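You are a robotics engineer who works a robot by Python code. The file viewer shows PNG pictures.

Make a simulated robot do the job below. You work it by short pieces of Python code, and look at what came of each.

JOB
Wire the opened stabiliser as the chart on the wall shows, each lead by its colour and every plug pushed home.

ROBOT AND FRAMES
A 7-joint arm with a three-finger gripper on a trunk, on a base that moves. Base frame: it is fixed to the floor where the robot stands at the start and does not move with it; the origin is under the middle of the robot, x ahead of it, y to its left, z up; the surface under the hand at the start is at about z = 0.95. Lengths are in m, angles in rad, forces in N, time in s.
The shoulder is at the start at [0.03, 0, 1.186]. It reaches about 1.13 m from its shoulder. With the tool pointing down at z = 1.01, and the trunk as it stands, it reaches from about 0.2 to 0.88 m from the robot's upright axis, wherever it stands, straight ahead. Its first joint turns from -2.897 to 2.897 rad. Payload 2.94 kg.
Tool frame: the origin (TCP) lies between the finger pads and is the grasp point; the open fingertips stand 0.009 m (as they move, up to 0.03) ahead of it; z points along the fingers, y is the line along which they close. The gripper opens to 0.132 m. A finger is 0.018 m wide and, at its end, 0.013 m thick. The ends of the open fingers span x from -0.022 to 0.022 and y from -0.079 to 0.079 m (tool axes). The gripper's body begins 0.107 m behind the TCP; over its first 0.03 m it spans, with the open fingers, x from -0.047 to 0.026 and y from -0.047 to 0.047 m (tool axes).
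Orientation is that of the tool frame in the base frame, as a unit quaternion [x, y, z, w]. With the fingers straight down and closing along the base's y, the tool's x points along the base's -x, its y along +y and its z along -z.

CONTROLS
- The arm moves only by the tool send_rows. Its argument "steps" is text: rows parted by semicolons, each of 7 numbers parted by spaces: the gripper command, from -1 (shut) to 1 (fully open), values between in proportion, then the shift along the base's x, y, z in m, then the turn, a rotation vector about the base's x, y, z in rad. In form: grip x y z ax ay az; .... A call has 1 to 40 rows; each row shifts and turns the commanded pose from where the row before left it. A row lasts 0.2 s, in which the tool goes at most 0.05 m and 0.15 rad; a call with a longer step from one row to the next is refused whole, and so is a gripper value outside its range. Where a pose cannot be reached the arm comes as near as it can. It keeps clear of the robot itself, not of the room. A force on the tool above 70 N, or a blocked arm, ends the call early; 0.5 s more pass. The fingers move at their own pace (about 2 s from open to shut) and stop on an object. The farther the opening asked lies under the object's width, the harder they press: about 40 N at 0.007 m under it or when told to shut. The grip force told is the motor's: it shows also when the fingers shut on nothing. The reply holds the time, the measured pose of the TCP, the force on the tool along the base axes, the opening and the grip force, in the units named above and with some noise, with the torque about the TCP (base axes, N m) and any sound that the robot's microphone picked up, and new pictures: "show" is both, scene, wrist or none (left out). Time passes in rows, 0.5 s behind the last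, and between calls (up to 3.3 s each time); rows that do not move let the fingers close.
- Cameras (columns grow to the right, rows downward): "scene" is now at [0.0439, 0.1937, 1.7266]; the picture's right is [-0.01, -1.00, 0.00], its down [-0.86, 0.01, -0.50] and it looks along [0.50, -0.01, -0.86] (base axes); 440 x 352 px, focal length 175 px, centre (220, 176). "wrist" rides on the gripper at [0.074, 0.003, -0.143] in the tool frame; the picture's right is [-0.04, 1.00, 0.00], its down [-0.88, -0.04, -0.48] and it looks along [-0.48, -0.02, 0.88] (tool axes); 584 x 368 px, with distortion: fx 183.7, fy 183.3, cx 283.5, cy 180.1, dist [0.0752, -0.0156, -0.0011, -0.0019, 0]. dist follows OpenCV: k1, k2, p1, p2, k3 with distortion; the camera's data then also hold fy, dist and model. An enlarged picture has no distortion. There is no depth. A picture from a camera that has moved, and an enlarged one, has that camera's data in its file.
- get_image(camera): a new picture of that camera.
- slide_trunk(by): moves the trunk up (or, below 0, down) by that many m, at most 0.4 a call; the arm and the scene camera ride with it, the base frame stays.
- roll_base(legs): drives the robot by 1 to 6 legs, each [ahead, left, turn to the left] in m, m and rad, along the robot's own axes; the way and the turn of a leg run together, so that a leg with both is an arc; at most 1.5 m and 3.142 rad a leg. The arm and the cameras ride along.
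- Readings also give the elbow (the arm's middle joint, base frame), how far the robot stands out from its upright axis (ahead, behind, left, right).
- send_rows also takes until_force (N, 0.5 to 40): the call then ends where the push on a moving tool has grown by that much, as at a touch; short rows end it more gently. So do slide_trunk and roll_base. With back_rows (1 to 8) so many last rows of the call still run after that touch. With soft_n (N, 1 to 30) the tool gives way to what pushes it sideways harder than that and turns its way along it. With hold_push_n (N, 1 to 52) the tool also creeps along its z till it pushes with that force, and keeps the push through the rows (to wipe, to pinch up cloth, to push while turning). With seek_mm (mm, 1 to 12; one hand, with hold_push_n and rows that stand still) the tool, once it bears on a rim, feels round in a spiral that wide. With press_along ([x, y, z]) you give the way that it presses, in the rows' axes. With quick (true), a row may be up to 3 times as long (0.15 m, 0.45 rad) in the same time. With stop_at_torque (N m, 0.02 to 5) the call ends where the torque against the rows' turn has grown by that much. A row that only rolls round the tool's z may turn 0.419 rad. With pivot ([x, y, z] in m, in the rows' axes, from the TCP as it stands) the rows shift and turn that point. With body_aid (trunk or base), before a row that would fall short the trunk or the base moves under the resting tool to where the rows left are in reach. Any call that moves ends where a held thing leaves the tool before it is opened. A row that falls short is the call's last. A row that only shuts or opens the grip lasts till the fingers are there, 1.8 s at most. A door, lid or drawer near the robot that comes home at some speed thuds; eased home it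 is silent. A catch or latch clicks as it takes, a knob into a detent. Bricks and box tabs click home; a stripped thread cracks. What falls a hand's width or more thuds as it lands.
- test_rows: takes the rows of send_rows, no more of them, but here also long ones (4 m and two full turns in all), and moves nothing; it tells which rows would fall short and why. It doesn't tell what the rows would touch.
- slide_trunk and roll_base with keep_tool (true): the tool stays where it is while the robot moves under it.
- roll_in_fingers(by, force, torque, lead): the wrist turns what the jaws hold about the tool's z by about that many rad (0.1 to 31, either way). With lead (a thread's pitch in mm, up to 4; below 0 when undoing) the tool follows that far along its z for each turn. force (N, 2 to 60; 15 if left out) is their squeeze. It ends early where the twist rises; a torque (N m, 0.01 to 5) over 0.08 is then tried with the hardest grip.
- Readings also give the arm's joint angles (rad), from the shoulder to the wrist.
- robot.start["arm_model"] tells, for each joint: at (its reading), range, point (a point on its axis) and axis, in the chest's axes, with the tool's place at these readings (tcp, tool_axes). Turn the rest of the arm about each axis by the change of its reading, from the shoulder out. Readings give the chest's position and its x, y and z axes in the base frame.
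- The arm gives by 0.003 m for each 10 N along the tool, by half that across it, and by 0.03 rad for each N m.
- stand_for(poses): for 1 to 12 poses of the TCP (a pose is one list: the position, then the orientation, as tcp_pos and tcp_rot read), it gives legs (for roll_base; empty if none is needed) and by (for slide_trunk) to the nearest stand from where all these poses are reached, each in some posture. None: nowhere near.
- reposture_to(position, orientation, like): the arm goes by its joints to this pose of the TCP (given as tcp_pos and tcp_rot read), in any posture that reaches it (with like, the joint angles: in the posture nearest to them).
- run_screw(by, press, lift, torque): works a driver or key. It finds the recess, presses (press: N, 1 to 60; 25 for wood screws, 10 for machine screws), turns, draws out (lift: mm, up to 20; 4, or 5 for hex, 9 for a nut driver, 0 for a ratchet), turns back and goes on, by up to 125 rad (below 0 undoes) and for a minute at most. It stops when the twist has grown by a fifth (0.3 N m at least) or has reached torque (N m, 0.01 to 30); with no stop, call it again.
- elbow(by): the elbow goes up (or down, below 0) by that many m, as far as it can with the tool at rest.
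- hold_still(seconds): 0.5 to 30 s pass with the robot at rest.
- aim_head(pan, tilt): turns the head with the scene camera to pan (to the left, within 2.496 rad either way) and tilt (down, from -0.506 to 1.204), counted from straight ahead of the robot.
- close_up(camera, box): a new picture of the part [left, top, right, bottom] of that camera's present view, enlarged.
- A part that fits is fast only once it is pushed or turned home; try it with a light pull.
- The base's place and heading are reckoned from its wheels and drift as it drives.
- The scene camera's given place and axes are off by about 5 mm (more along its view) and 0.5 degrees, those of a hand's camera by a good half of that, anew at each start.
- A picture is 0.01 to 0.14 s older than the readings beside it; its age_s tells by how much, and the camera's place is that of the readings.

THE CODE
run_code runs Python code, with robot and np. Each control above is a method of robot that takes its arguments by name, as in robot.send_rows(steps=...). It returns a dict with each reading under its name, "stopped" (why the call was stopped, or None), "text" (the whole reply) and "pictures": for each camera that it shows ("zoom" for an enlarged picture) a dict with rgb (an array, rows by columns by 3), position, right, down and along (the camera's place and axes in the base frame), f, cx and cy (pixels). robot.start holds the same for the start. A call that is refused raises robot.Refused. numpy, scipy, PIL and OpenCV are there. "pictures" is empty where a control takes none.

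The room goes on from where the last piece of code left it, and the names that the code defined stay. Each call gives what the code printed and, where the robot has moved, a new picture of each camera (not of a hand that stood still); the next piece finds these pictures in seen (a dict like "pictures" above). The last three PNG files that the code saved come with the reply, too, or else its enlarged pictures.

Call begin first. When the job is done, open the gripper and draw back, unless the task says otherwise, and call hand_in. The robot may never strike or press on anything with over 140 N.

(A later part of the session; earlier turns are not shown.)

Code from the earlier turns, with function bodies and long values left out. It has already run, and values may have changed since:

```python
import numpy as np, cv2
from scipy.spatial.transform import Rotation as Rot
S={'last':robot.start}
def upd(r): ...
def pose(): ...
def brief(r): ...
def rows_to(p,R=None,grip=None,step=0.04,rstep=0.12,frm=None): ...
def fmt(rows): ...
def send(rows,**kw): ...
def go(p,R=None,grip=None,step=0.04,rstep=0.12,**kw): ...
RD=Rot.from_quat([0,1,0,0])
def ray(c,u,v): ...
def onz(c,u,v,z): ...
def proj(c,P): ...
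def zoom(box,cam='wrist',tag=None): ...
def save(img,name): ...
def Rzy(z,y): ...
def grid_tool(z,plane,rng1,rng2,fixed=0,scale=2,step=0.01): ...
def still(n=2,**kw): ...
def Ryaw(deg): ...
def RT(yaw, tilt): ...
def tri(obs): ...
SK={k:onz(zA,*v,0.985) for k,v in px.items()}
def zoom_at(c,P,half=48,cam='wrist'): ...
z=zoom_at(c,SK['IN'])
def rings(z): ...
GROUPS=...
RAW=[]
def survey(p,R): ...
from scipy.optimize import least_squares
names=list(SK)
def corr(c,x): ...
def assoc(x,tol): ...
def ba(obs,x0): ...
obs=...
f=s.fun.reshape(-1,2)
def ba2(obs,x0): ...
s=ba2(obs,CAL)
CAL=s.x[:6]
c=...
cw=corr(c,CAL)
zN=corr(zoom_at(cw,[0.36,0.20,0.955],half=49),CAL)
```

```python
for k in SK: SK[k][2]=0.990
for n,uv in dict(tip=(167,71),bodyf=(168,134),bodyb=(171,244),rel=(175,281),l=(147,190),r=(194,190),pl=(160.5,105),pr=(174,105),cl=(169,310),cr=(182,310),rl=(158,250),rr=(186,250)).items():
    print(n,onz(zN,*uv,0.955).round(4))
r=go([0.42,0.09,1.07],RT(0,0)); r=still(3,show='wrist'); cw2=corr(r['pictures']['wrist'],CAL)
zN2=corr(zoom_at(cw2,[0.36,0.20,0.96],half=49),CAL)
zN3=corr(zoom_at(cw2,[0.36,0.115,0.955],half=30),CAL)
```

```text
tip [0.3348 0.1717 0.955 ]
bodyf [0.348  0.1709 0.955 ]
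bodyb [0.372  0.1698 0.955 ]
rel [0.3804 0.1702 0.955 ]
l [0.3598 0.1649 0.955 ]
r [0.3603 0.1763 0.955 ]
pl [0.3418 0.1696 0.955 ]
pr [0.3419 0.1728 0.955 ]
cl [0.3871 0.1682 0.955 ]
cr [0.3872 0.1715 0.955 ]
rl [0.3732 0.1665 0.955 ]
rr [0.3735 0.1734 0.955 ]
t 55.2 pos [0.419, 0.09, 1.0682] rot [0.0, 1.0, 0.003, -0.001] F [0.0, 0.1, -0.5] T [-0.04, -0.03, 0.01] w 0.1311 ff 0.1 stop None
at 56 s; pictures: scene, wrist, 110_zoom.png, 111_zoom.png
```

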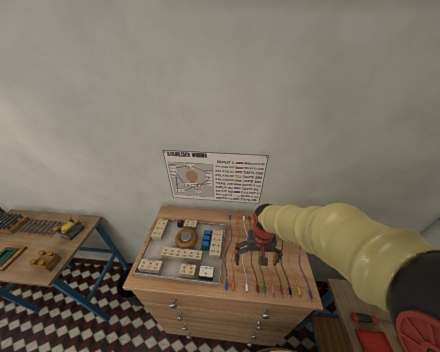

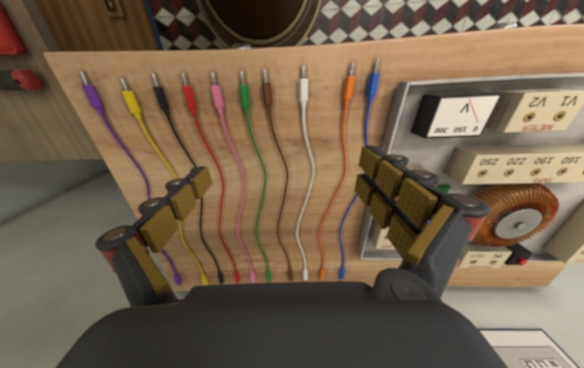

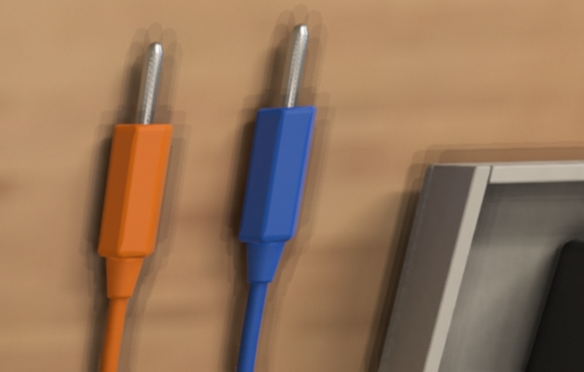

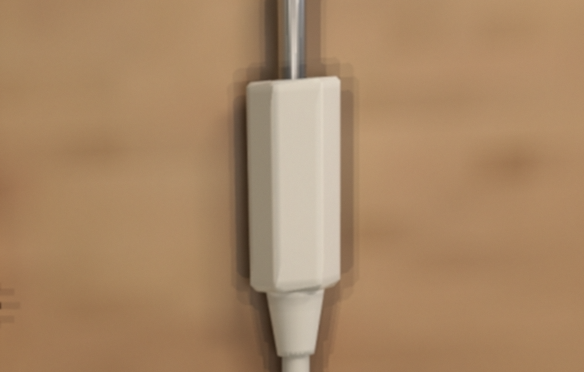

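```python
print('otip',tri([(zN,(167,71)),(zN2,(156,42))]),'btip',tri([(zN,(281.5,57)),(zN2,(302,25))]))
print('corner top',tri([(zN,(413,156)),(zN2,(476,166))]),'bottom',onz(zN2,430,165,0.95))
cs=seen['scene']
def G(w): return w/0.132*2-1
r=go([0.40,0.145,1.03],RD,grip=G(0.012)); r=send([[G(0.012),0,0,0,0,0,0]]); brief(r)
r=still(2,show='wrist'); cw=corr(r['pictures']['wrist'],CAL)
z=corr(zoom([235,110,345,190]),CAL)
for uv in [(300,150)]: pass
```

```text
otip [0.33461368 0.17161912 0.95411129] btip [0.33297127 0.19871667 0.95472832]
corner top [0.35764947 0.2278563  0.97254178] bottom [0.35798966 0.23140438 0.95      ]
t 58.2 pos [0.3985, 0.1461, 1.0302] rot [0.001, 1.0, -0.001, 0.0] F [-0.7, -0.4, 0.5] T [-0.02, -0.01, 0.0] w 0.0127 ff 1.8 stop None
t 58.9 pos [0.3984, 0.146, 1.0303] rot [0.001, 1.0, -0.001, 0.0] F [-0.3, -0.2, 0.5] T [0.0, 0.0, 0.0] w 0.0126 ff 0.0 stop None
at 59 s; pictures: scene, wrist, 116_zoom.png
```

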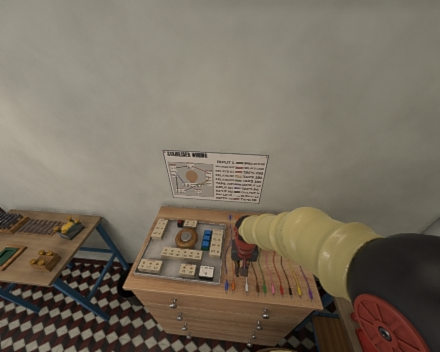

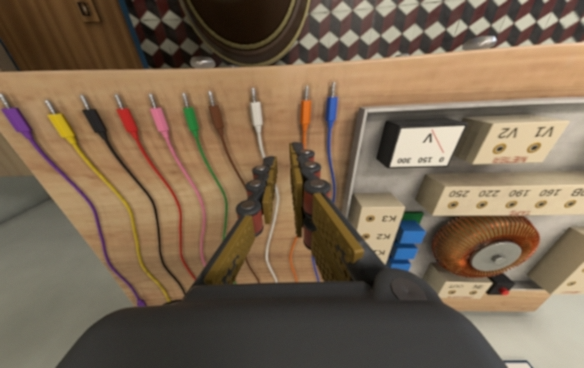

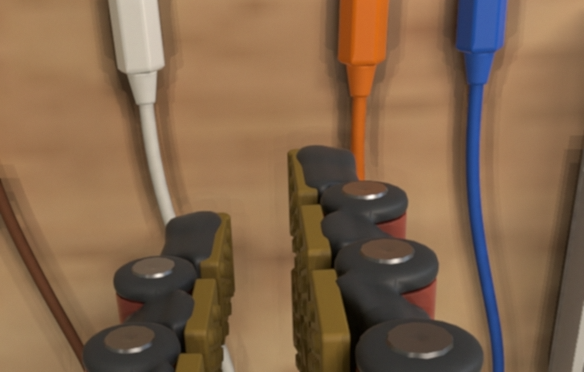

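```python
def toolcam(z):
    # camera data in the tool frame
    p,R=z['tcp'],z['R']; c=dict(z); Ri=R.inv()
    c['position']=Ri.apply(z['position']-p)
    for k in('right','down','along'): c[k]=Ri.apply(z[k])
    return c
def onplane(c,u,v,n,d):
    o,r=ray(c,u,v); n=np.array(n,float); return o+r*(d-o@n)/(r@n)
tc=toolcam(z); print(tc['position'],tc['along'],tc['right'])
print(onplane(tc,231,213,[1,0,0],0.009),onplane(tc,289,151,[1,0,0],0.022))
print(onplane(tc,231,213,[0,0,1],0.03),onplane(tc,289,151,[0,0,1],0.03))
print(onplane(tc,220,265,[1,0,0],0.009),onplane(tc,296,206,[1,0,0],0.022))
r=go([0.375,0.197,1.01],RD,grip=G(0.017)); r=still(3,show='wrist'); brief(r); cw=corr(r['pictures']['wrist'],CAL)
z=corr(zoom([245,105,335,175]),CAL)
```

```text
[ 0.07139983  0.00246867 -0.13969142] [-0.4772863  -0.0221522   0.87846859] [-0.0395434   0.99921096  0.00371237]
[ 0.009      -0.00674966  0.02292377] [0.022      0.00515102 0.0206674 ]
[ 0.00628466 -0.0071508   0.03      ] [0.01912502 0.00530713 0.03      ]
[ 0.009      -0.00780532 -0.00207679] [ 0.022       0.00555993 -0.00888129]
t 60.7 pos [0.3755, 0.1976, 1.0111] rot [0.001, 1.0, -0.002, -0.001] F [-0.5, 0.4, 0.4] T [-0.02, -0.03, 0.01] w 0.017 ff 0.0 stop None
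t 61.4 pos [0.3756, 0.1973, 1.0112] rot [0.001, 1.0, -0.001, -0.001] F [0.6, 0.0, -0.1] T [-0.02, 0.03, 0.0] w 0.017 ff 0.1 stop None
at 61 s; pictures: scene, wrist, 120_zoom.png
```

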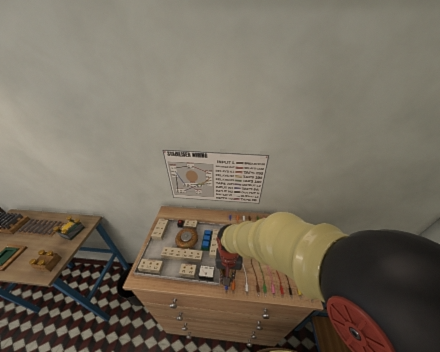

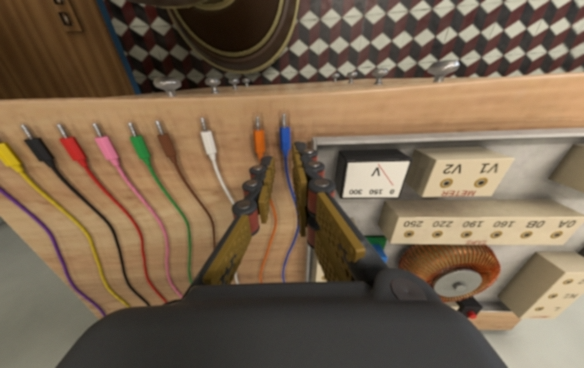

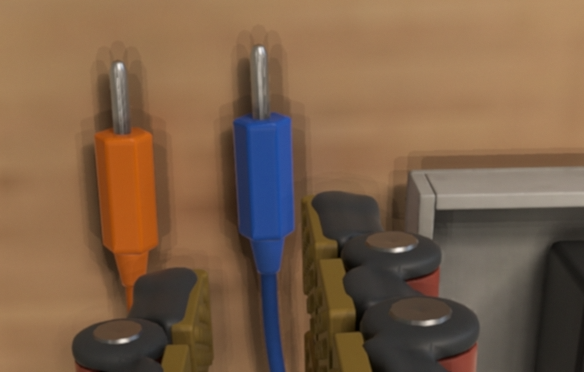

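```python
tip=onz(z,260,44,0.955); rear=onz(z,265,238,0.955); fr=onz(z,262,119,0.955); print(tip,fr,rear)
a=tip-rear; a/=np.linalg.norm(a); print(a)
def Rgrasp(a):
    x=np.array([a[0],a[1],0.]);x/=np.linalg.norm(x); zz=np.array([0,0,-1.]); return Rot.from_matrix(np.stack([x,np.cross(zz,x),zz],1))
Rg=Rgrasp(a)
rear=tip-a*0.038
pg=rear-Rg.apply([0.001,-0.0009,0]); pg[2]=0.99
r=go(pg,Rg); r=still(2); brief(r)
r=go(pg,Rg); r=still(2); brief(r)
r=send([[S['grip'],0,0,-0.001,0,0,0]]*16,until_force=3); brief(r); print(r['text'])
r=still(3); print(r['text'])
z=corr(zoom([245,115,335,185]),CAL)
```

```text
[0.3322553  0.19907406 0.955     ] [0.34621021 0.19893459 0.955     ] [0.3705149  0.19865578 0.955     ]
[-0.99994024  0.01093216  0.        ]
t 62.1 pos [0.3709, 0.1996, 0.9891] rot [0.005, 1.0, 0.002, 0.002] F [0.9, 0.0, 0.3] T [-0.01, 0.0, 0.0] w 0.017 ff 0.0 stop None
t 62.6 pos [0.3712, 0.1996, 0.9893] rot [0.006, 1.0, 0.003, 0.003] F [-0.1, -0.5, 0.9] T [0.03, -0.01, -0.01] w 0.017 ff 0.0 stop None
t 63.2 pos [0.3715, 0.1991, 0.9902] rot [0.004, 1.0, -0.003, -0.002] F [0.5, 0.7, 0.4] T [0.0, 0.07, 0.02] w 0.017 ff 0.0 stop None
t 63.7 pos [0.371, 0.1989, 0.9904] rot [0.004, 1.0, -0.003, -0.002] F [0.7, -0.5, 0.3] T [0.06, 0.0, 0.02] w 0.017 ff 0.1 stop None
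t 67.1 pos [0.3716, 0.1986, 0.9793] rot [0.004, 1.0, -0.002, -0.002] F [0.1, 0.2, -0.4] T [-0.01, 0.01, -0.02] w 0.017 ff 0.0 stop stopped in row 14: the force on the tool changed by as much as was asked; the commanded pose now lies on the row's line, as far along as the tool got
time_s: 67.1
tcp_pos: [0.3716, 0.1986, 0.9793]
tcp_rot: [0.004, 1.0, -0.002, -0.002]
ft_force: [0.1, 0.2, -0.4]
ft_torque: [-0.01, 0.01, -0.02]
grip_width: 0.017
finger_force: 0.0
joint angles: [-0.525, -0.052, 0.599, 2.042, -0.003, 0.553, 0.539]
elbow: [0.1514, 0.0694, 1.5813]
joints allow a turn about the tool's z of: [2.443, -3.491]
trunk travel left (down, up): [-0.25, 0.29]
robot x, y, heading: [-0.0002, -0.0026, -0.004]
stands out: [0.439, 0.27, 0.284, 0.27]
chest position: [0.0038, 0.0018, 1.1851]
chest axes: [[1.0, 0.0, -0.0029], [0.0, 1.0, -0.0023], [0.0029, 0.0023, 1.0]]
head pan, tilt: [0.101, 0.661]
stopped in row 14: the force on the tool changed by as much as was asked; the commanded pose now lies on the row's line, as far along as the tool got
time_s: 67.7
tcp_pos: [0.3716, 0.1986, 0.9794]
tcp_rot: [0.004, 1.0, -0.003, -0.002]
ft_force: [-0.2, -0.1, -0.1]
mean force: [-0.25, 0.11, -0.29]
ft_torque: [-0.01, 0.01, 0.0]
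grip_width: 0.017
finger_force: 0.0
joint angles: [-0.525, -0.052, 0.599, 2.042, -0.003, 0.553, 0.539]
elbow: [0.1514, 0.0694, 1.5813]
joints allow a turn about the tool's z of: [2.443, -3.491]
trunk travel left (down, up): [-0.25, 0.29]
robot x, y, heading: [-0.0002, -0.0026, -0.004]
stands out: [0.439, 0.27, 0.284, 0.27]
chest position: [0.0037, 0.0018, 1.1851]
chest axes: [[1.0, 0.0, -0.0029], [0.0, 1.0, -0.0023], [0.0029, 0.0023, 1.0]]
head pan, tilt: [0.101, 0.661]
at 68 s; pictures: scene, wrist, 128_zoom.png
```

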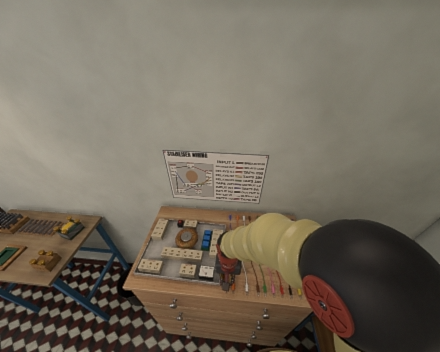

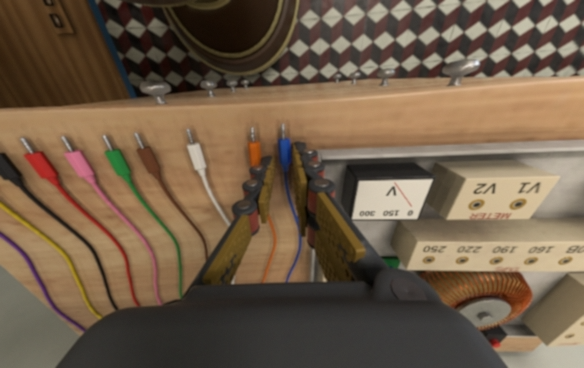

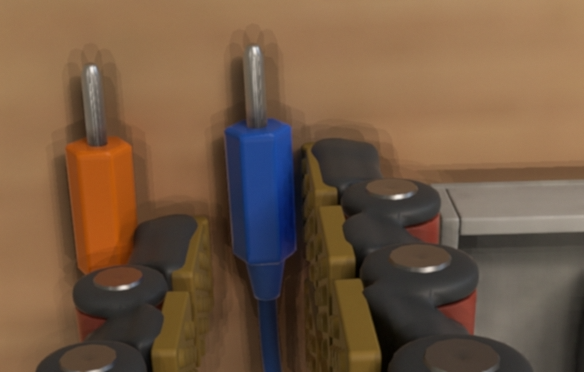

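```python
r=send([[S['grip'],0,0,0.0005,0,0,0]]); 
r=send([[G(0.007),0,0,0,0,0,0]]*3); brief(r)
z0=corr(zoom([245,115,335,185]),CAL)
r=send([[S['grip'],0,0,0.005,0,0,0]]*8); r=still(2); brief(r)
z=corr(zoom([245,115,335,185]),CAL)
```

```text
t 69.4 pos [0.373, 0.1995, 0.9793] rot [0.005, 1.0, -0.003, -0.002] F [0.1, -0.2, 0.9] T [-0.02, 0.02, -0.02] w 0.0116 ff 20.0 stop None
t 71.9 pos [0.3735, 0.1998, 1.0194] rot [0.006, 1.0, -0.003, -0.003] F [0.3, 0.9, -0.5] T [0.01, -0.01, 0.0] w 0.0116 ff 19.4 stop None
at 72 s; pictures: scene, wrist, 132_zoom.png, 135_zoom.png
```

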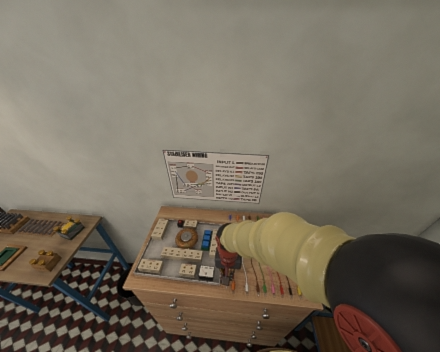

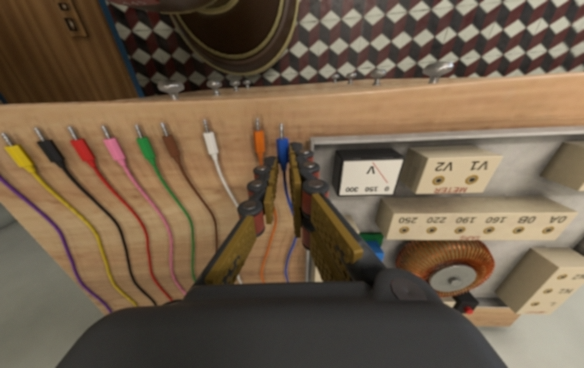

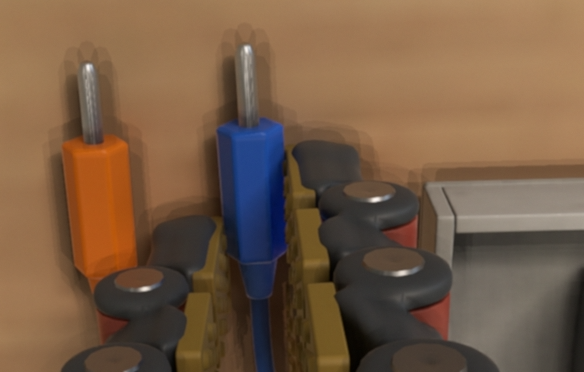

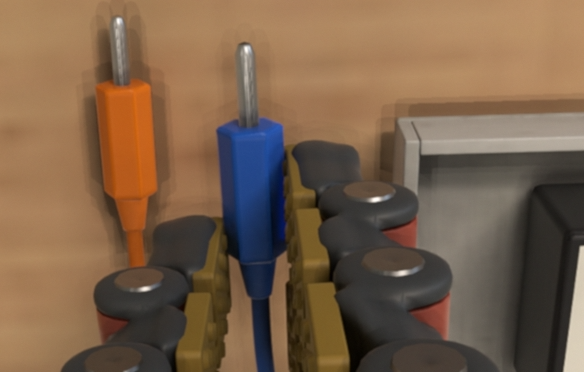

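```python
tc=toolcam(z); print('tip in tool', onplane(tc,247,42,[0,0,1],0.0245))
r=go([0.45,0.20,1.12],RD,step=0.02)
r=upd(robot.roll_base(legs=[[-0.015,0.22,0]],keep_tool=True)); print(r['text'])
r=upd(robot.aim_head(pan=-0.1,tilt=0.9))
c=r['pictures']['scene']
zoom_at(c,[0.55,0.25,1.0],half=70,cam='scene');
```

```text
tip in tool [ 0.03995902 -0.00028983  0.0245    ]
t 73.8 pos [0.4492, 0.1978, 1.1197] rot [-0.003, 1.0, 0.002, 0.004] F [0.1, 0.2, 0.6] T [0.03, -0.01, 0.02] w 0.0116 ff 20.1 stop None
time_s: 79.0
tcp_pos: [0.4489, 0.1947, 1.119]
tcp_rot: [-0.002, 1.0, 0.001, 0.004]
ft_force: [0.5, 0.1, -0.8]
ft_torque: [0.0, -0.02, -0.02]
grip_width: 0.0116
finger_force: 20.0
joint angles: [0.054, -0.127, 0.426, 1.93, 0.005, 0.901, -0.065]
elbow: [0.0934, 0.2113, 1.6084]
trunk travel left (down, up): [-0.25, 0.29]
robot x, y, heading: [-0.0155, 0.2204, -0.003]
stands out: [0.515, 0.274, 0.281, 0.27]
chest position: [-0.011, 0.2188, 1.1843]
chest axes: [[1.0, -0.0039, -0.0031], [0.0039, 1.0, -0.0007], [0.0031, 0.0007, 1.0]]
head pan, tilt: [0.101, 0.661]
at 80 s; pictures: scene, wrist, 140_zoom.png
```

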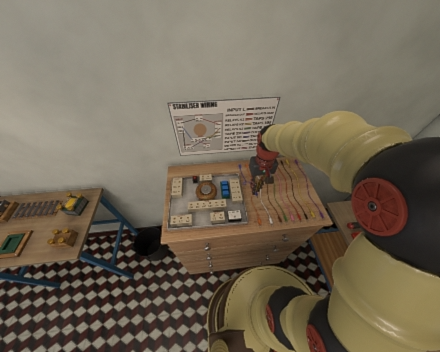

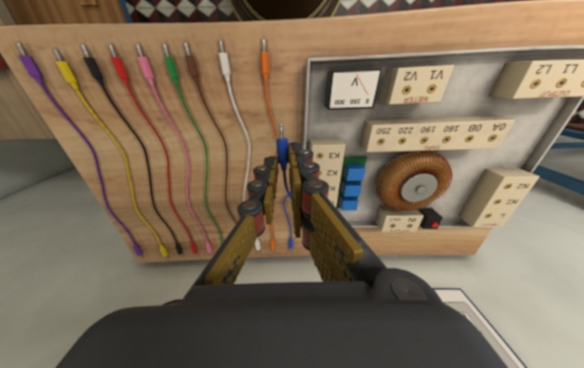

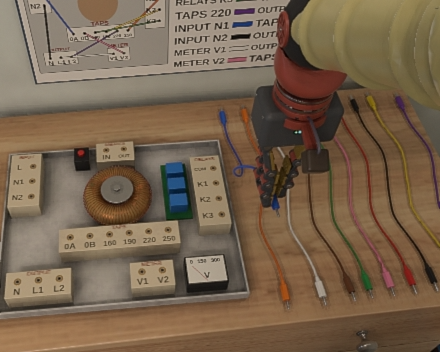

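```python
print('chart TL',tri([(robot.start['pictures']['scene'],(127.3,67.3)),(seen['scene'],(167.8,103))]), 'BL',tri([(robot.start['pictures']['scene'],(152.5,126.5)),(seen['scene'],(180.3,155))]))
def look():
    r=still(2,show='wrist'); return corr(r['pictures']['wrist'],CAL)
def wz(c,P,half=49): return corr(zoom_at(c,P,half=half),CAL)
def sock_obs(c,groups=GROUPS,half=60,tol=0.008):
    out=[]
    for g in groups:
        P=np.mean([SK[k] for k in g],0); uv=proj(c,P)[0]
        if not(40<uv[0]<544 and 10<uv[1]<285): continue
        z=wz(c,P,half)
        for u,v,s in rings(z):
            q=onz(z,u,v,0.99); d={k:np.linalg.norm(q-SK[k]) for k in names}; k=min(d,key=d.get)
            if d[k]<tol: out.append((k,z,u,v,q))
    return out
def pnp(obs):
    # translation and small turn of the camera that fit the socket map
    def res(x):
        o=[]
        for k,z,u,v,q in obs:
            cc=shiftcam(z,x); o+=list((proj(cc,SK[k])[0]-(u,v))/z['f']*np.linalg.norm(SK[k]-cc['position'])/0.00005)
        return np.r_[o,x[:3]/0.003,x[3:]/0.003]
    s=least_squares(res,np.zeros(6),x_scale=1e-3,loss='soft_l1',f_scale=2); return s.x,np.sqrt(np.mean(s.fun[:-6]**2))*0.05
def shiftcam(z,x):
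    c=dict(z); Q=Rot.from_rotvec(x[3:6]); c['position']=z['position']+x[:3]
    for k in('right','down','along'): c[k]=Q.apply(z[k])
    return c
r=go([0.55,0.27,1.14],RD,step=0.02)
c=look(); ob=sock_obs(c)
for k,z,u,v,q in ob: print(k,((q-SK[k])*1000).round(1))
print(pnp(ob))
zb1=wz(c,[0.66,0.26,0.975],60); zb2=wz(c,[0.66,0.52,0.975],49)
save(np.vstack([zb1['rgb'],zb2['rgb']]),'a.png')
```

```text
chart TL [0.76624725 0.54838502 1.3452426 ] BL [0.75933758 0.54876948 1.04030582]
t 82.2 pos [0.5503, 0.2703, 1.1426] rot [-0.002, 1.0, -0.001, 0.001] F [0.5, -0.6, -0.1] T [-0.01, 0.01, 0.02] w 0.0116 ff 20.5 stop None
250 [0.5 1.1 0. ]
220 [0.5 1.3 0. ]
190 [0.6 1.5 0. ]
160 [0.6 1.7 0. ]
190 [0.6 1.5 0. ]
160 [0.6 1.7 0. ]
0B [0.6 1.9 0. ]
0A [0.7 2.1 0. ]
COM [1.1 0.5 0. ]
K1 [0.9 0.6 0. ]
K2 [0.8 0.6 0. ]
K1 [0.8 0.6 0. ]
K2 [0.7 0.6 0. ]
K3 [0.6 0.6 0. ]
OUT [1.6 1.4 0. ]
IN [1.6 1.6 0. ]
L [1.6 2.6 0. ]
N1 [1.5 2.5 0. ]
N2 [1.2 2.6 0. ]
(array([-0.00032339, -0.00033516, -0.00153314, -0.00141019,  0.00079563,
        0.00076496]), np.float64(0.026948358668942296))
at 84 s; pictures: scene, wrist, a.png
```

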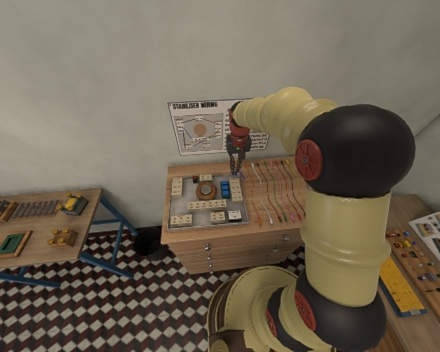

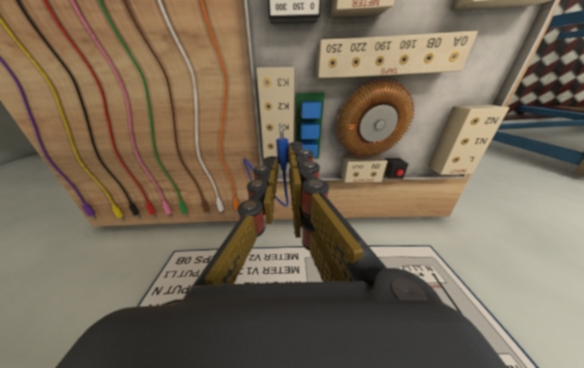

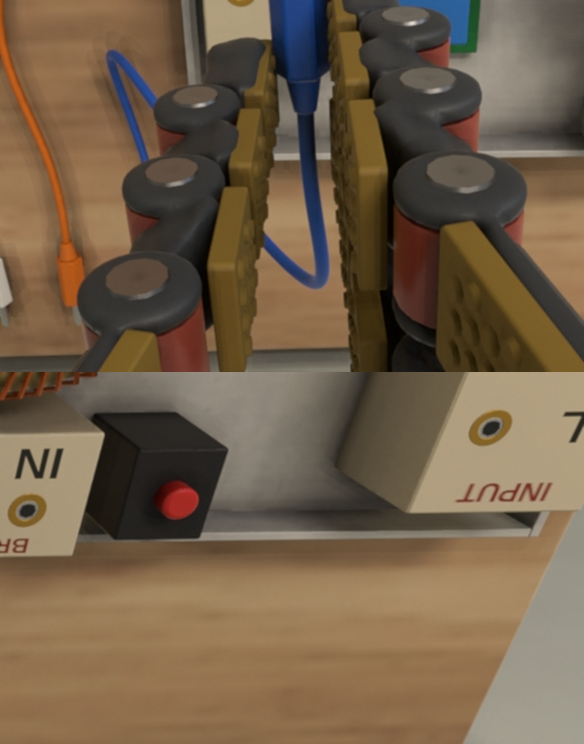

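```python
for uv in [(300,167),(520,165),(100,170)]: print(onz(zb2,*uv,0.975).round(4))
print(onz(zb1,450,158,0.975).round(4), onz(zb1,570,157,0.975).round(4))
print(robot.test_rows(steps=fmt(rows_to([0.65,0.22,1.38],RD)))['text'])
r=go([0.64,0.22,1.25],RD,step=0.02)
r=go([0.65,0.22,1.37],RD,step=0.01)
r=upd(robot.hold_still(seconds=2))
r=upd(robot.aim_head(pan=-0.1,tilt=0.7))
c=r['pictures']['scene']
zoom_at(c,[0.68,0.22,1.15],half=70,cam='scene');
```

```text
[0.6528 0.518  0.975 ]
[0.6543 0.5856 0.975 ]
[0.6519 0.4564 0.975 ]
[0.6494 0.3225 0.975 ] [0.6505 0.3689 0.975 ]
every row is in reach
t 85.7 pos [0.6382, 0.2202, 1.2462] rot [0.003, 1.0, 0.0, -0.001] F [0.2, 0.1, -0.1] T [-0.05, 0.02, 0.0] w 0.0116 ff 19.9 stop None
t 88.9 pos [0.6528, 0.2208, 1.37] rot [-0.001, 1.0, -0.002, -0.002] F [-0.4, -0.1, -0.2] T [-0.03, -0.02, 0.0] w 0.0116 ff 20.1 stop None
at 92 s; pictures: scene, wrist, 158_zoom.png
```

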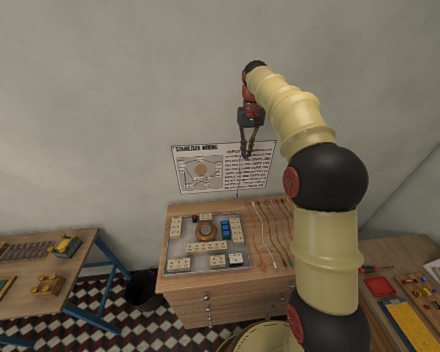

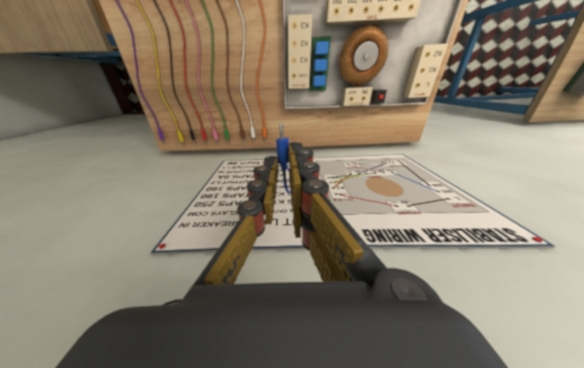

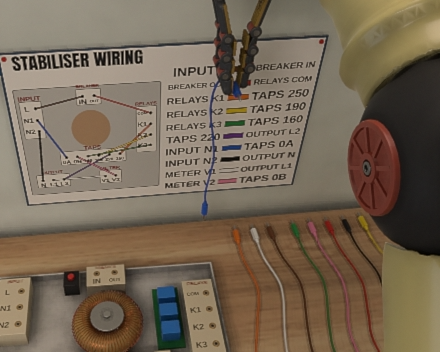

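```python
zs=seen['scene']
zz=zoom_at(zs,[0.68,0.22,1.05],half=37,cam='scene')
p,R=pose()
print(p)
c=look(); zw=corr(zoom([245,100,335,170]),CAL)
```

```text
[0.6529 0.2208 1.3698]
at 93 s; pictures: scene, wrist, 160_zoom.png, 162_zoom.png
```

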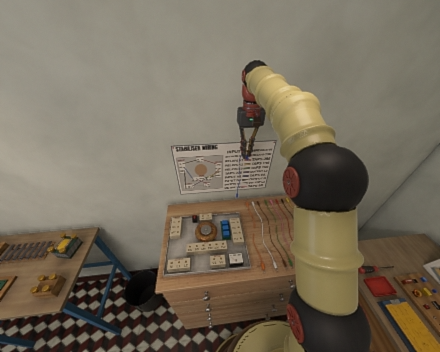

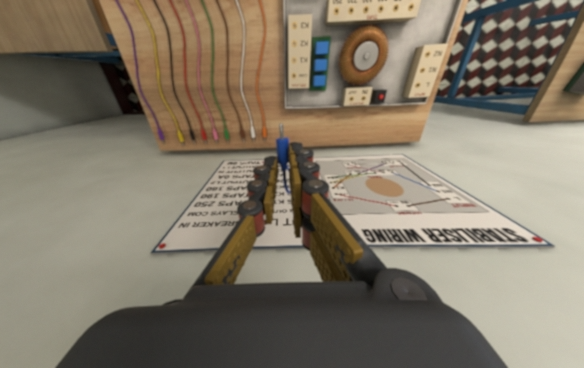

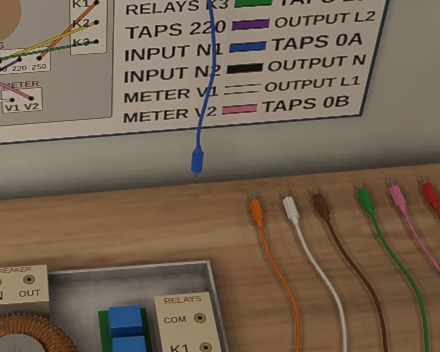

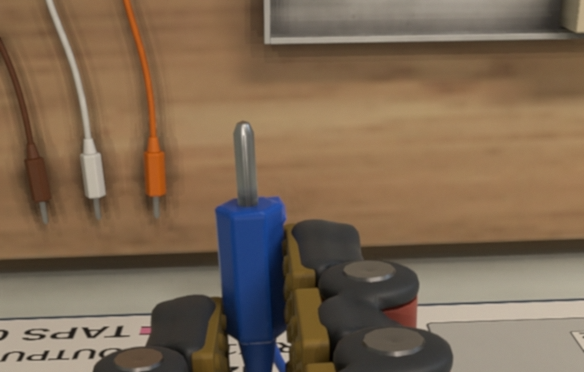

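```python
B=tri([(zz,(197,160)),(zw,(268,225))]); print(B,B-p)
off=B-p; off[2]-=0.026
tgt=np.array([0.695,0.255,0.95])
p1=tgt-off; print(p1)
r=go(p1+[0,0,0.02],RD,step=0.008); upd(robot.hold_still(seconds=1.5))
r=go(p1+[0,0.004,-0.002],RD,step=0.004)
r=go(p1+[0,0.06,-0.04],RD,step=0.008)
r=go(p1+[0,0.15,-0.12],RD,step=0.01,show='scene')
c=r['pictures']['scene']
zoom_at(c,[0.68,0.33,1.05],half=55,cam='scene');
```

```text
[0.73092191 0.22485842 1.01675705] [ 0.07802191  0.00405842 -0.35304295]
[0.61697809 0.25094158 1.32904295]
t 94.6 pos [0.616, 0.2509, 1.3497] rot [-0.001, 1.0, 0.002, 0.0] F [-0.4, -0.1, -0.9] T [0.02, 0.01, 0.05] w 0.0116 ff 20.1 stop None
t 98.4 pos [0.6159, 0.2535, 1.3278] rot [0.003, 1.0, 0.001, 0.002] F [0.4, -0.5, -0.1] T [-0.02, 0.0, 0.0] w 0.0116 ff 20.3 stop None
t 101.0 pos [0.6158, 0.3113, 1.2896] rot [-0.002, 1.0, 0.0, 0.0] F [0.3, -0.4, -0.6] T [0.01, 0.01, -0.05] w 0.0116 ff 20.1 stop None
t 104.4 pos [0.6199, 0.4003, 1.2069] rot [-0.002, 1.0, 0.0, 0.0] F [0.0, -0.9, 0.1] T [0.03, -0.01, -0.03] w 0.0116 ff 19.8 stop None
at 104 s; pictures: scene, wrist, 169_zoom.png
```

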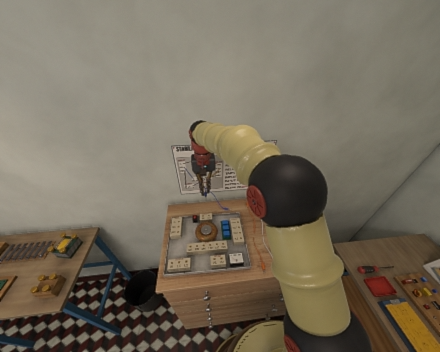

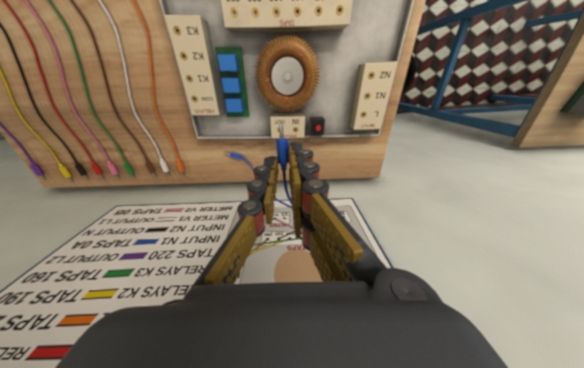

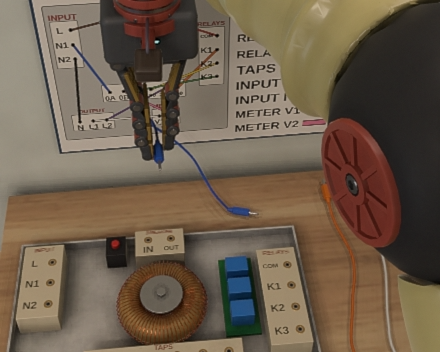

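```python
def xback(y): return 0.6490+(y-0.3225)*0.0165
TT=np.array([0.040,-0.0003,0.0245])
Rp=RT(0.95,-30)
yw=0.505
tipw=np.array([xback(yw)+0.008,yw,0.966])
pp=tipw-Rp.apply(TT); print(pp)
print(robot.test_rows(steps=fmt(rows_to(pp,Rp)))['text'])
r=go([0.64,0.47,1.11],RT(0.95,-20),step=0.012)
r=go(pp+[0,0,0.04],Rp,step=0.012)
r=go(pp,Rp,step=0.006,until_force=4)
c=look(); z=corr(zoom([240,95,340,175]),CAL)
```

```text
[0.68239421 0.5056712  1.00721762]
every row is in reach
t 107.0 pos [0.6387, 0.4699, 1.1128] rot [-0.006, 0.985, 0.0, 0.173] F [-0.1, -1.2, -0.1] T [-0.02, 0.0, -0.02] w 0.0116 ff 20.4 stop None
t 109.3 pos [0.6805, 0.507, 1.0469] rot [-0.01, 0.966, 0.006, 0.26] F [-0.1, 0.4, 0.8] T [0.0, -0.01, -0.01] w 0.0116 ff 20.0 stop None
t 111.5 pos [0.6856, 0.5054, 1.0058] rot [-0.008, 0.966, 0.0, 0.259] F [0.6, 0.2, 0.1] T [0.0, -0.01, 0.02] w 0.0116 ff 20.1 stop None
at 112 s; pictures: scene, wrist, 176_zoom.png
```

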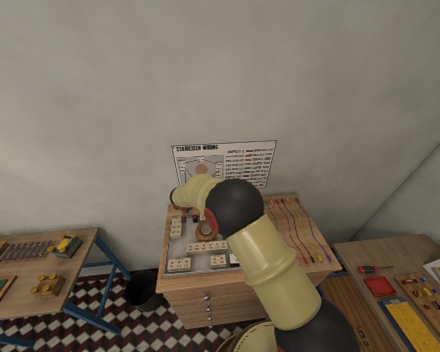

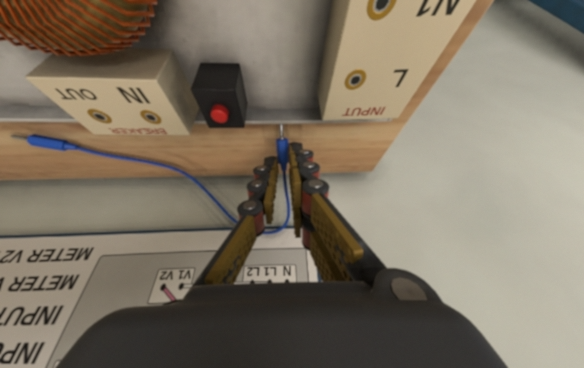

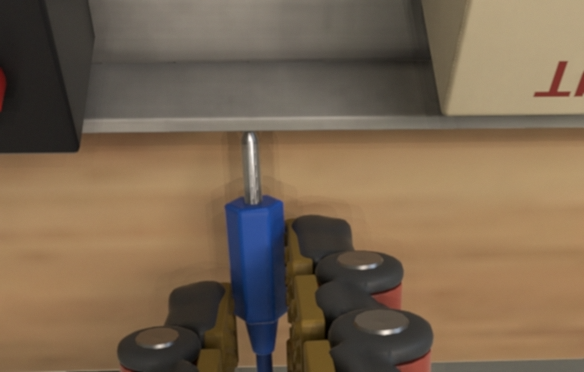

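```python
def settle(n=2,**kw):
    return still(n,**kw)
def goto(p,R=None,grip=None,step=0.02,rstep=0.1,fix=True,quiet=False,**kw):
    rows=rows_to(p,R,grip,step,rstep); 
    if 'until_force' in kw: r=send(rows,**kw)
    else: r=send(rows+[[rows[-1][0],0,0,0,0,0,0]]*2,**kw)
    if r['stopped']: brief(r); return r
    if 'until_force' in kw: r=still(2)
    if fix:
        p1,R1=pose()
        if np.linalg.norm(p1-p)>0.0007:
            r=send(rows_to(p,None,None,step)+[[S['grip'],0,0,0,0,0,0]]*2)
    if not quiet: brief(r)
    return r
goto(pp+[-0.003,0,0],Rp)
h=Rp.apply([1,0,0]);h[2]=0;h/=np.linalg.norm(h)
r=send([[S['grip'],*(h*0.001),0,0,0]]*12,until_force=2.5); brief(r)
r=still(3); brief(r); print(r['mean force'])
p0,R0=pose(); print('tip',p0+R0.apply(TT), xback(yw))
L=0.0355
def arc(psi): 
    psi=np.radians(psi); return -L*np.cos(psi)*h+np.array([0,0,L*np.sin(psi)])
def arcrows(a,b,n,extra=0):
    ps=np.linspace(a,b,n+1); return [[S['grip'],*(arc(ps[i+1])-arc(ps[i])+h*extra/n),0,0,0] for i in range(n)]
r=send([[S['grip'],*(h*0.0015),0,0,0]]+arcrows(30,45,5),until_force=15); brief(r)
r=still(3); brief(r); print(r['mean force'])
z=corr(zoom([240,105,340,185]),CAL)
```

```text
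t 113.9 pos [0.6783, 0.506, 1.0074] rot [-0.007, 0.966, 0.0, 0.258] F [0.3, 0.5, 0.2] T [0.02, 0.0, -0.01] w 0.0116 ff 20.0 stop None
t 115.5 pos [0.6771, 0.5066, 1.0082] rot [-0.009, 0.966, 0.001, 0.259] F [0.8, 1.1, 0.3] T [-0.01, 0.01, -0.01] w 0.0116 ff 20.2 stop stopped in row 5: the force on the tool changed by as much as was asked; the commanded pose now lies on the row's line, as far along as the tool got
t 116.1 pos [0.676, 0.5059, 1.0068] rot [-0.006, 0.966, 0.004, 0.259] F [0.9, 0.5, 0.4] T [0.0, -0.07, 0.02] w 0.0116 ff 20.3 stop None
[0.7, 0.14, -0.32]
tip [0.6536267  0.50548475 0.96557376] 0.65201125
t 117.8 pos [0.6697, 0.506, 1.0146] rot [-0.008, 0.965, 0.005, 0.261] F [2.3, -0.6, 0.2] T [-0.02, -0.11, 0.02] w 0.0116 ff 20.5 stop None
t 118.4 pos [0.6698, 0.506, 1.0146] rot [-0.007, 0.965, 0.005, 0.261] F [2.7, -0.5, 0.0] T [0.01, -0.11, 0.04] w 0.0116 ff 20.5 stop None
[2.42, -0.06, 0.53]
at 118 s; pictures: scene, wrist, 184_zoom.png
```

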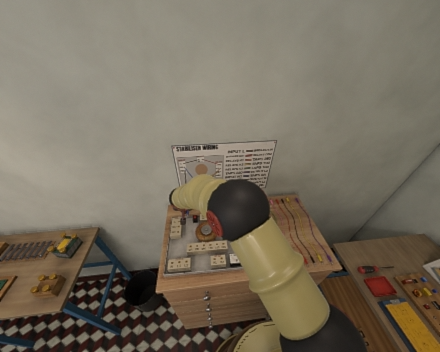

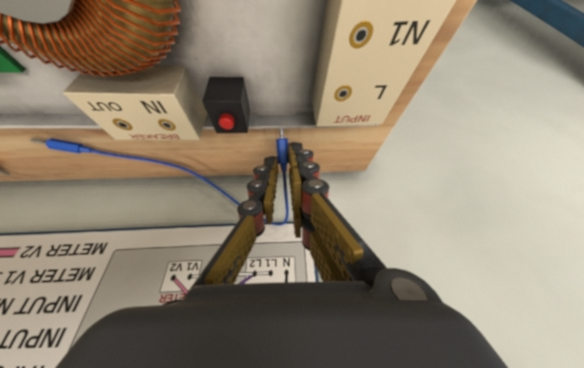

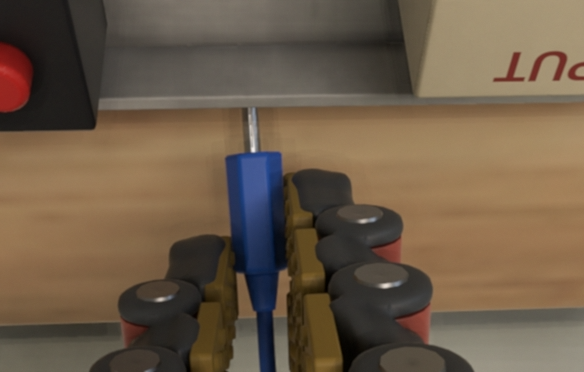

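```python
r=send(arcrows(45,70,8),until_force=15); r=still(3); brief(r); print(r['mean force'])
z1=corr(zoom([240,115,340,195]),CAL)
p,R=pose()
d=0.0294-(p-p0)@h; print(d)
r=send([[S['grip'],*(h*d/6+[0,0,0.0003]),0,0,0]]*6,until_force=15); r=still(3); brief(r); print(r['mean force'])
z2=corr(zoom([240,115,340,195]),CAL)
r=send([[S['grip'],*(-h*0.002),0,0,0]]*2+[[S['grip'],0,0,0.01,0,0,0]]*4); r=still(3); brief(r)
z3=corr(zoom([240,115,340,195]),CAL)
```

```text
t 121.1 pos [0.6567, 0.506, 1.022] rot [-0.006, 0.966, 0.003, 0.259] F [0.2, 0.0, 0.0] T [-0.01, -0.04, -0.03] w 0.0116 ff 19.9 stop None
[0.77, -0.45, -0.18]
0.010104310877226835
t 123.6 pos [0.6479, 0.5057, 1.025] rot [-0.006, 0.965, 0.004, 0.261] F [1.8, -1.1, -0.3] T [0.0, -0.13, 0.0] w 0.0099 ff 15.8 stop None
[2.87, -0.42, -0.15]
t 126.0 pos [0.6491, 0.5052, 1.0649] rot [-0.006, 0.966, 0.005, 0.259] F [0.3, -0.5, -0.3] T [0.0, 0.0, -0.04] w 0.0099 ff 15.8 stop None
at 126 s; pictures: scene, wrist, 188_zoom.png, 191_zoom.png, 194_zoom.png
```

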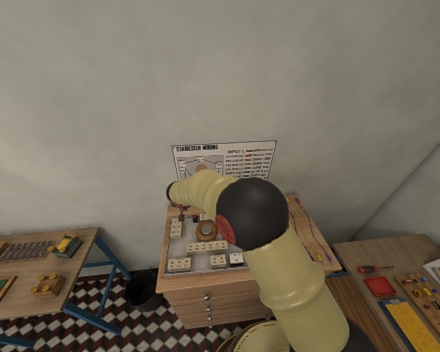

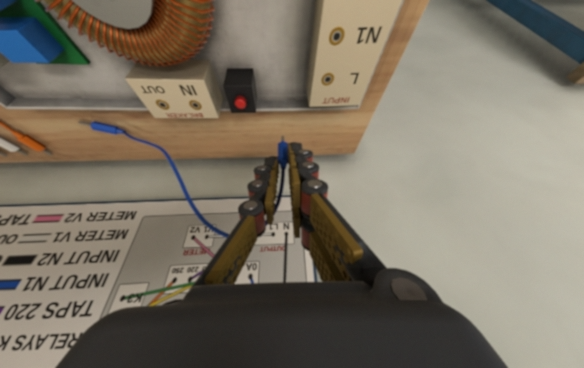

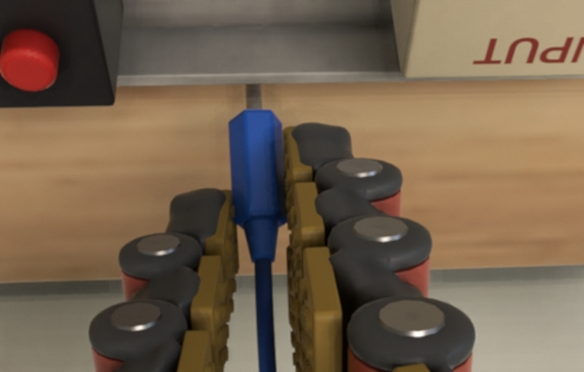

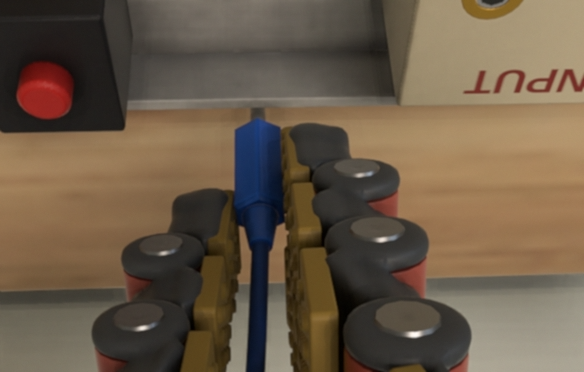

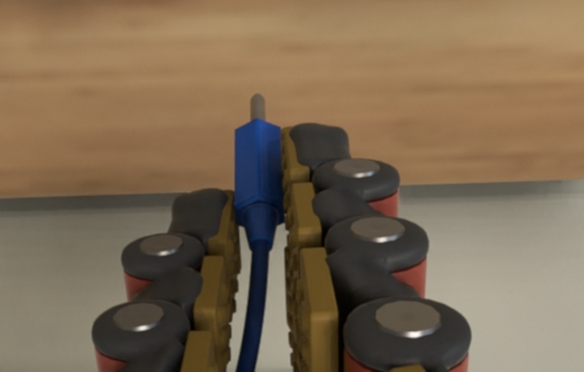

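```python
def crop(z,u,v,w,h,s=4,grid=10):
    u0,v0=int(u-w/2),int(v-h/2); u0=max(u0,0);v0=max(v0,0)
    im=z['rgb'][v0:v0+h,u0:u0+w]
    im=cv2.resize(im,None,fx=s,fy=s,interpolation=cv2.INTER_CUBIC)
    im=np.clip(255*(im/255.)**0.7,0,255).astype(np.uint8).copy()
    for x in range((u0//grid+1)*grid,u0+w,grid):
        cv2.line(im,((x-u0)*s,0),((x-u0)*s,6),(255,255,0),1)
        if x%(2*grid)==0: cv2.putText(im,str(x),((x-u0)*s-12,18),0,0.38,(255,255,0),1)
    for y in range((v0//grid+1)*grid,v0+h,grid):
        cv2.line(im,(0,(y-v0)*s),(6,(y-v0)*s),(255,255,0),1)
        if y%(2*grid)==0: cv2.putText(im,str(y),(8,(y-v0)*s+4),0,0.38,(255,255,0),1)
    return im
# plug model: s from the pin tip backwards
PL=dict(pin=0.014,rp=0.0016,body=0.024,R=0.0058,rel=0.008)
def plug_lines(tip,a,roll,up):
    a=a/np.linalg.norm(a); e1=up-a*(up@a); e1/=np.linalg.norm(e1); e2=np.cross(a,e1)
    ring=lambda s,r,n,ph=0:[tip-a*s+r*(np.cos(t)*e1+np.sin(t)*e2) for t in ph+np.linspace(0,2*np.pi,n+1)]
    f=ring(PL['pin'],PL['R'],6,roll); b=ring(PL['pin']+PL['body'],PL['R'],6,roll)
    return [f,b,ring(PL['rp'],PL['rp'],12),ring(PL['pin'],PL['rp'],12),ring(PL['pin']+PL['body']+PL['rel'],0.0022,12),[tip,tip-a*PL['pin']]]+[[f[i],b[i]] for i in range(6)]
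def overlay(z,cam,lines,u,v,w,h,s=4):
    im=crop(z,u,v,w,h,s); u0,v0=max(int(u-w/2),0),max(int(v-h/2),0)
    for l in lines:
        q=(proj(cam,np.array(l))-(u0,v0))*s
        cv2.polylines(im,[np.round(q*8).astype(np.int32)],False,(0,255,0),1,cv2.LINE_AA,3)
    return im
tc=toolcam(z3)
ims=[crop(z3,258,170,90,190)]
for al in (22,30):
    a=np.array([np.sin(np.radians(al)),0,np.cos(np.radians(al))])
    # tip sphere centre on the ray through its image, pinch at tool z 0.0245
    cz=0.0245+0.0339*a[2]
    cen=onplane(tc,257.5,101,[0,0,1],cz); tip=cen+a*0.0016; print(al,tip,'pinch',tip-a*0.0355)
    ims.append(overlay(z3,tc,plug_lines(tip,a,0,np.array([1,0,0.])),258,170,90,190))
save(np.hstack(ims),'a.png')
```

```text
22 [ 0.01880973 -0.00157059  0.05741503] pinch [ 0.0055112  -0.00157059  0.0245    ]
30 [ 0.01957638 -0.00152486  0.0552439 ] pinch [ 0.00182638 -0.00152486  0.0245    ]
at 126 s; pictures: a.png
```

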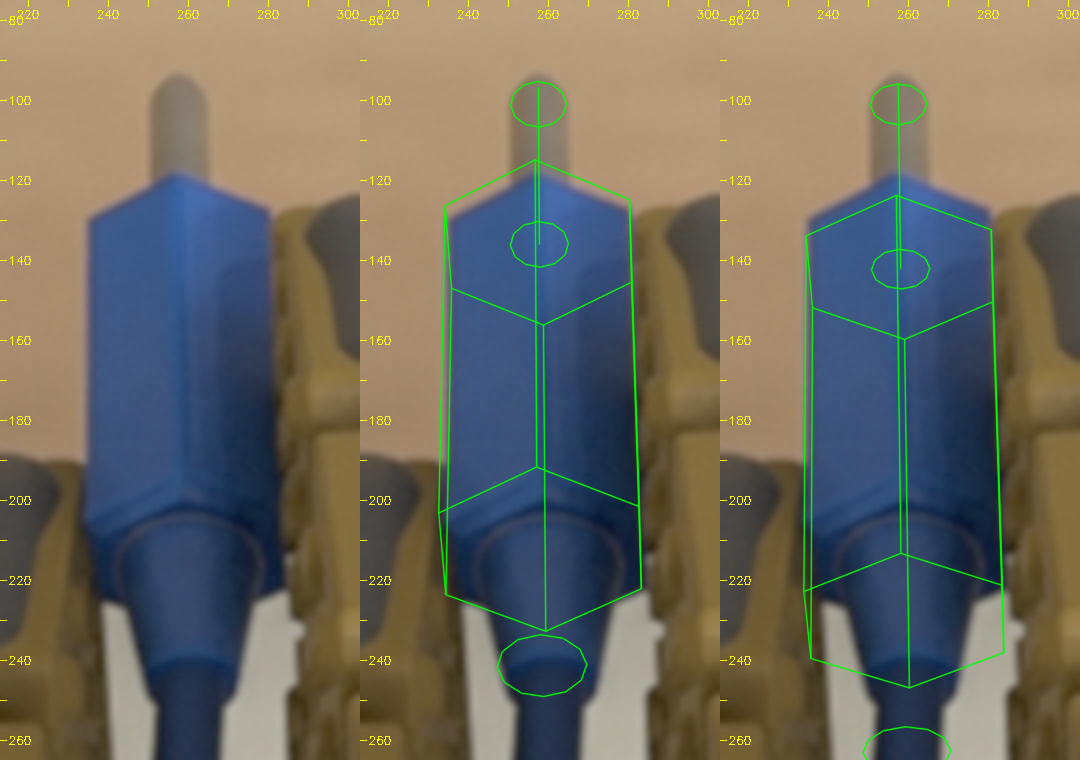

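```python
al=23.7; a=np.array([np.sin(np.radians(al)),0,np.cos(np.radians(al))])
TIP=onplane(tc,257.5,101,[0,0,1],0.0245+0.0339*a[2])+a*0.0016; print(TIP)
Ri=RT(1,-al)
def tipw():
    p,R=pose(); return p+R.apply(TIP)
goto(SK['N1']+[0,0,0.025]-Ri.apply(TIP),Ri,step=0.01)
def locate(k,c=None,half=75):
    # where socket k is in the robot's present readings
    if c is None: c=look()
    near=sorted(names,key=lambda n:np.linalg.norm(SK[n]-SK[k]))
    obs=[]; zs=[]
    for g in GROUPS:
        if min(np.linalg.norm(SK[n]-SK[k]) for n in g)>0.14: continue
        obs+=sock_obs(c,[g],half=half,tol=0.006)
    if len(set(o[0] for o in obs))<2: print('few',[o[0] for o in obs]); return None
    x,e=pnp(obs); Q=Rot.from_rotvec(x[3:]); cp=c['position']
    P=Q.inv().apply(SK[k]-cp-x[:3])+cp
    print('locate',k,sorted(set(o[0] for o in obs)),'err',round(e,3),'d',((P-SK[k])*1000).round(2),'rot',x[3:].round(4))
    return P
P=locate('N1')
z=corr(zoom([240,95,340,175]),CAL)
```

```text
[ 0.01896011 -0.00156197  0.05700602]
t 129.3 pos [0.5737, 0.5469, 1.0747] rot [-0.007, 0.979, -0.001, 0.205] F [0.1, -0.5, 0.6] T [0.02, -0.01, 0.04] w 0.0099 ff 15.7 stop None
locate N1 ['IN', 'N1', 'N2', 'OUT'] err 0.01 d [2.33 1.07 0.93] rot [0.0003 0.0001 0.0007]
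at 130 s; pictures: scene, wrist, 199_zoom.png, 200_zoom.png, 201_zoom.png
```

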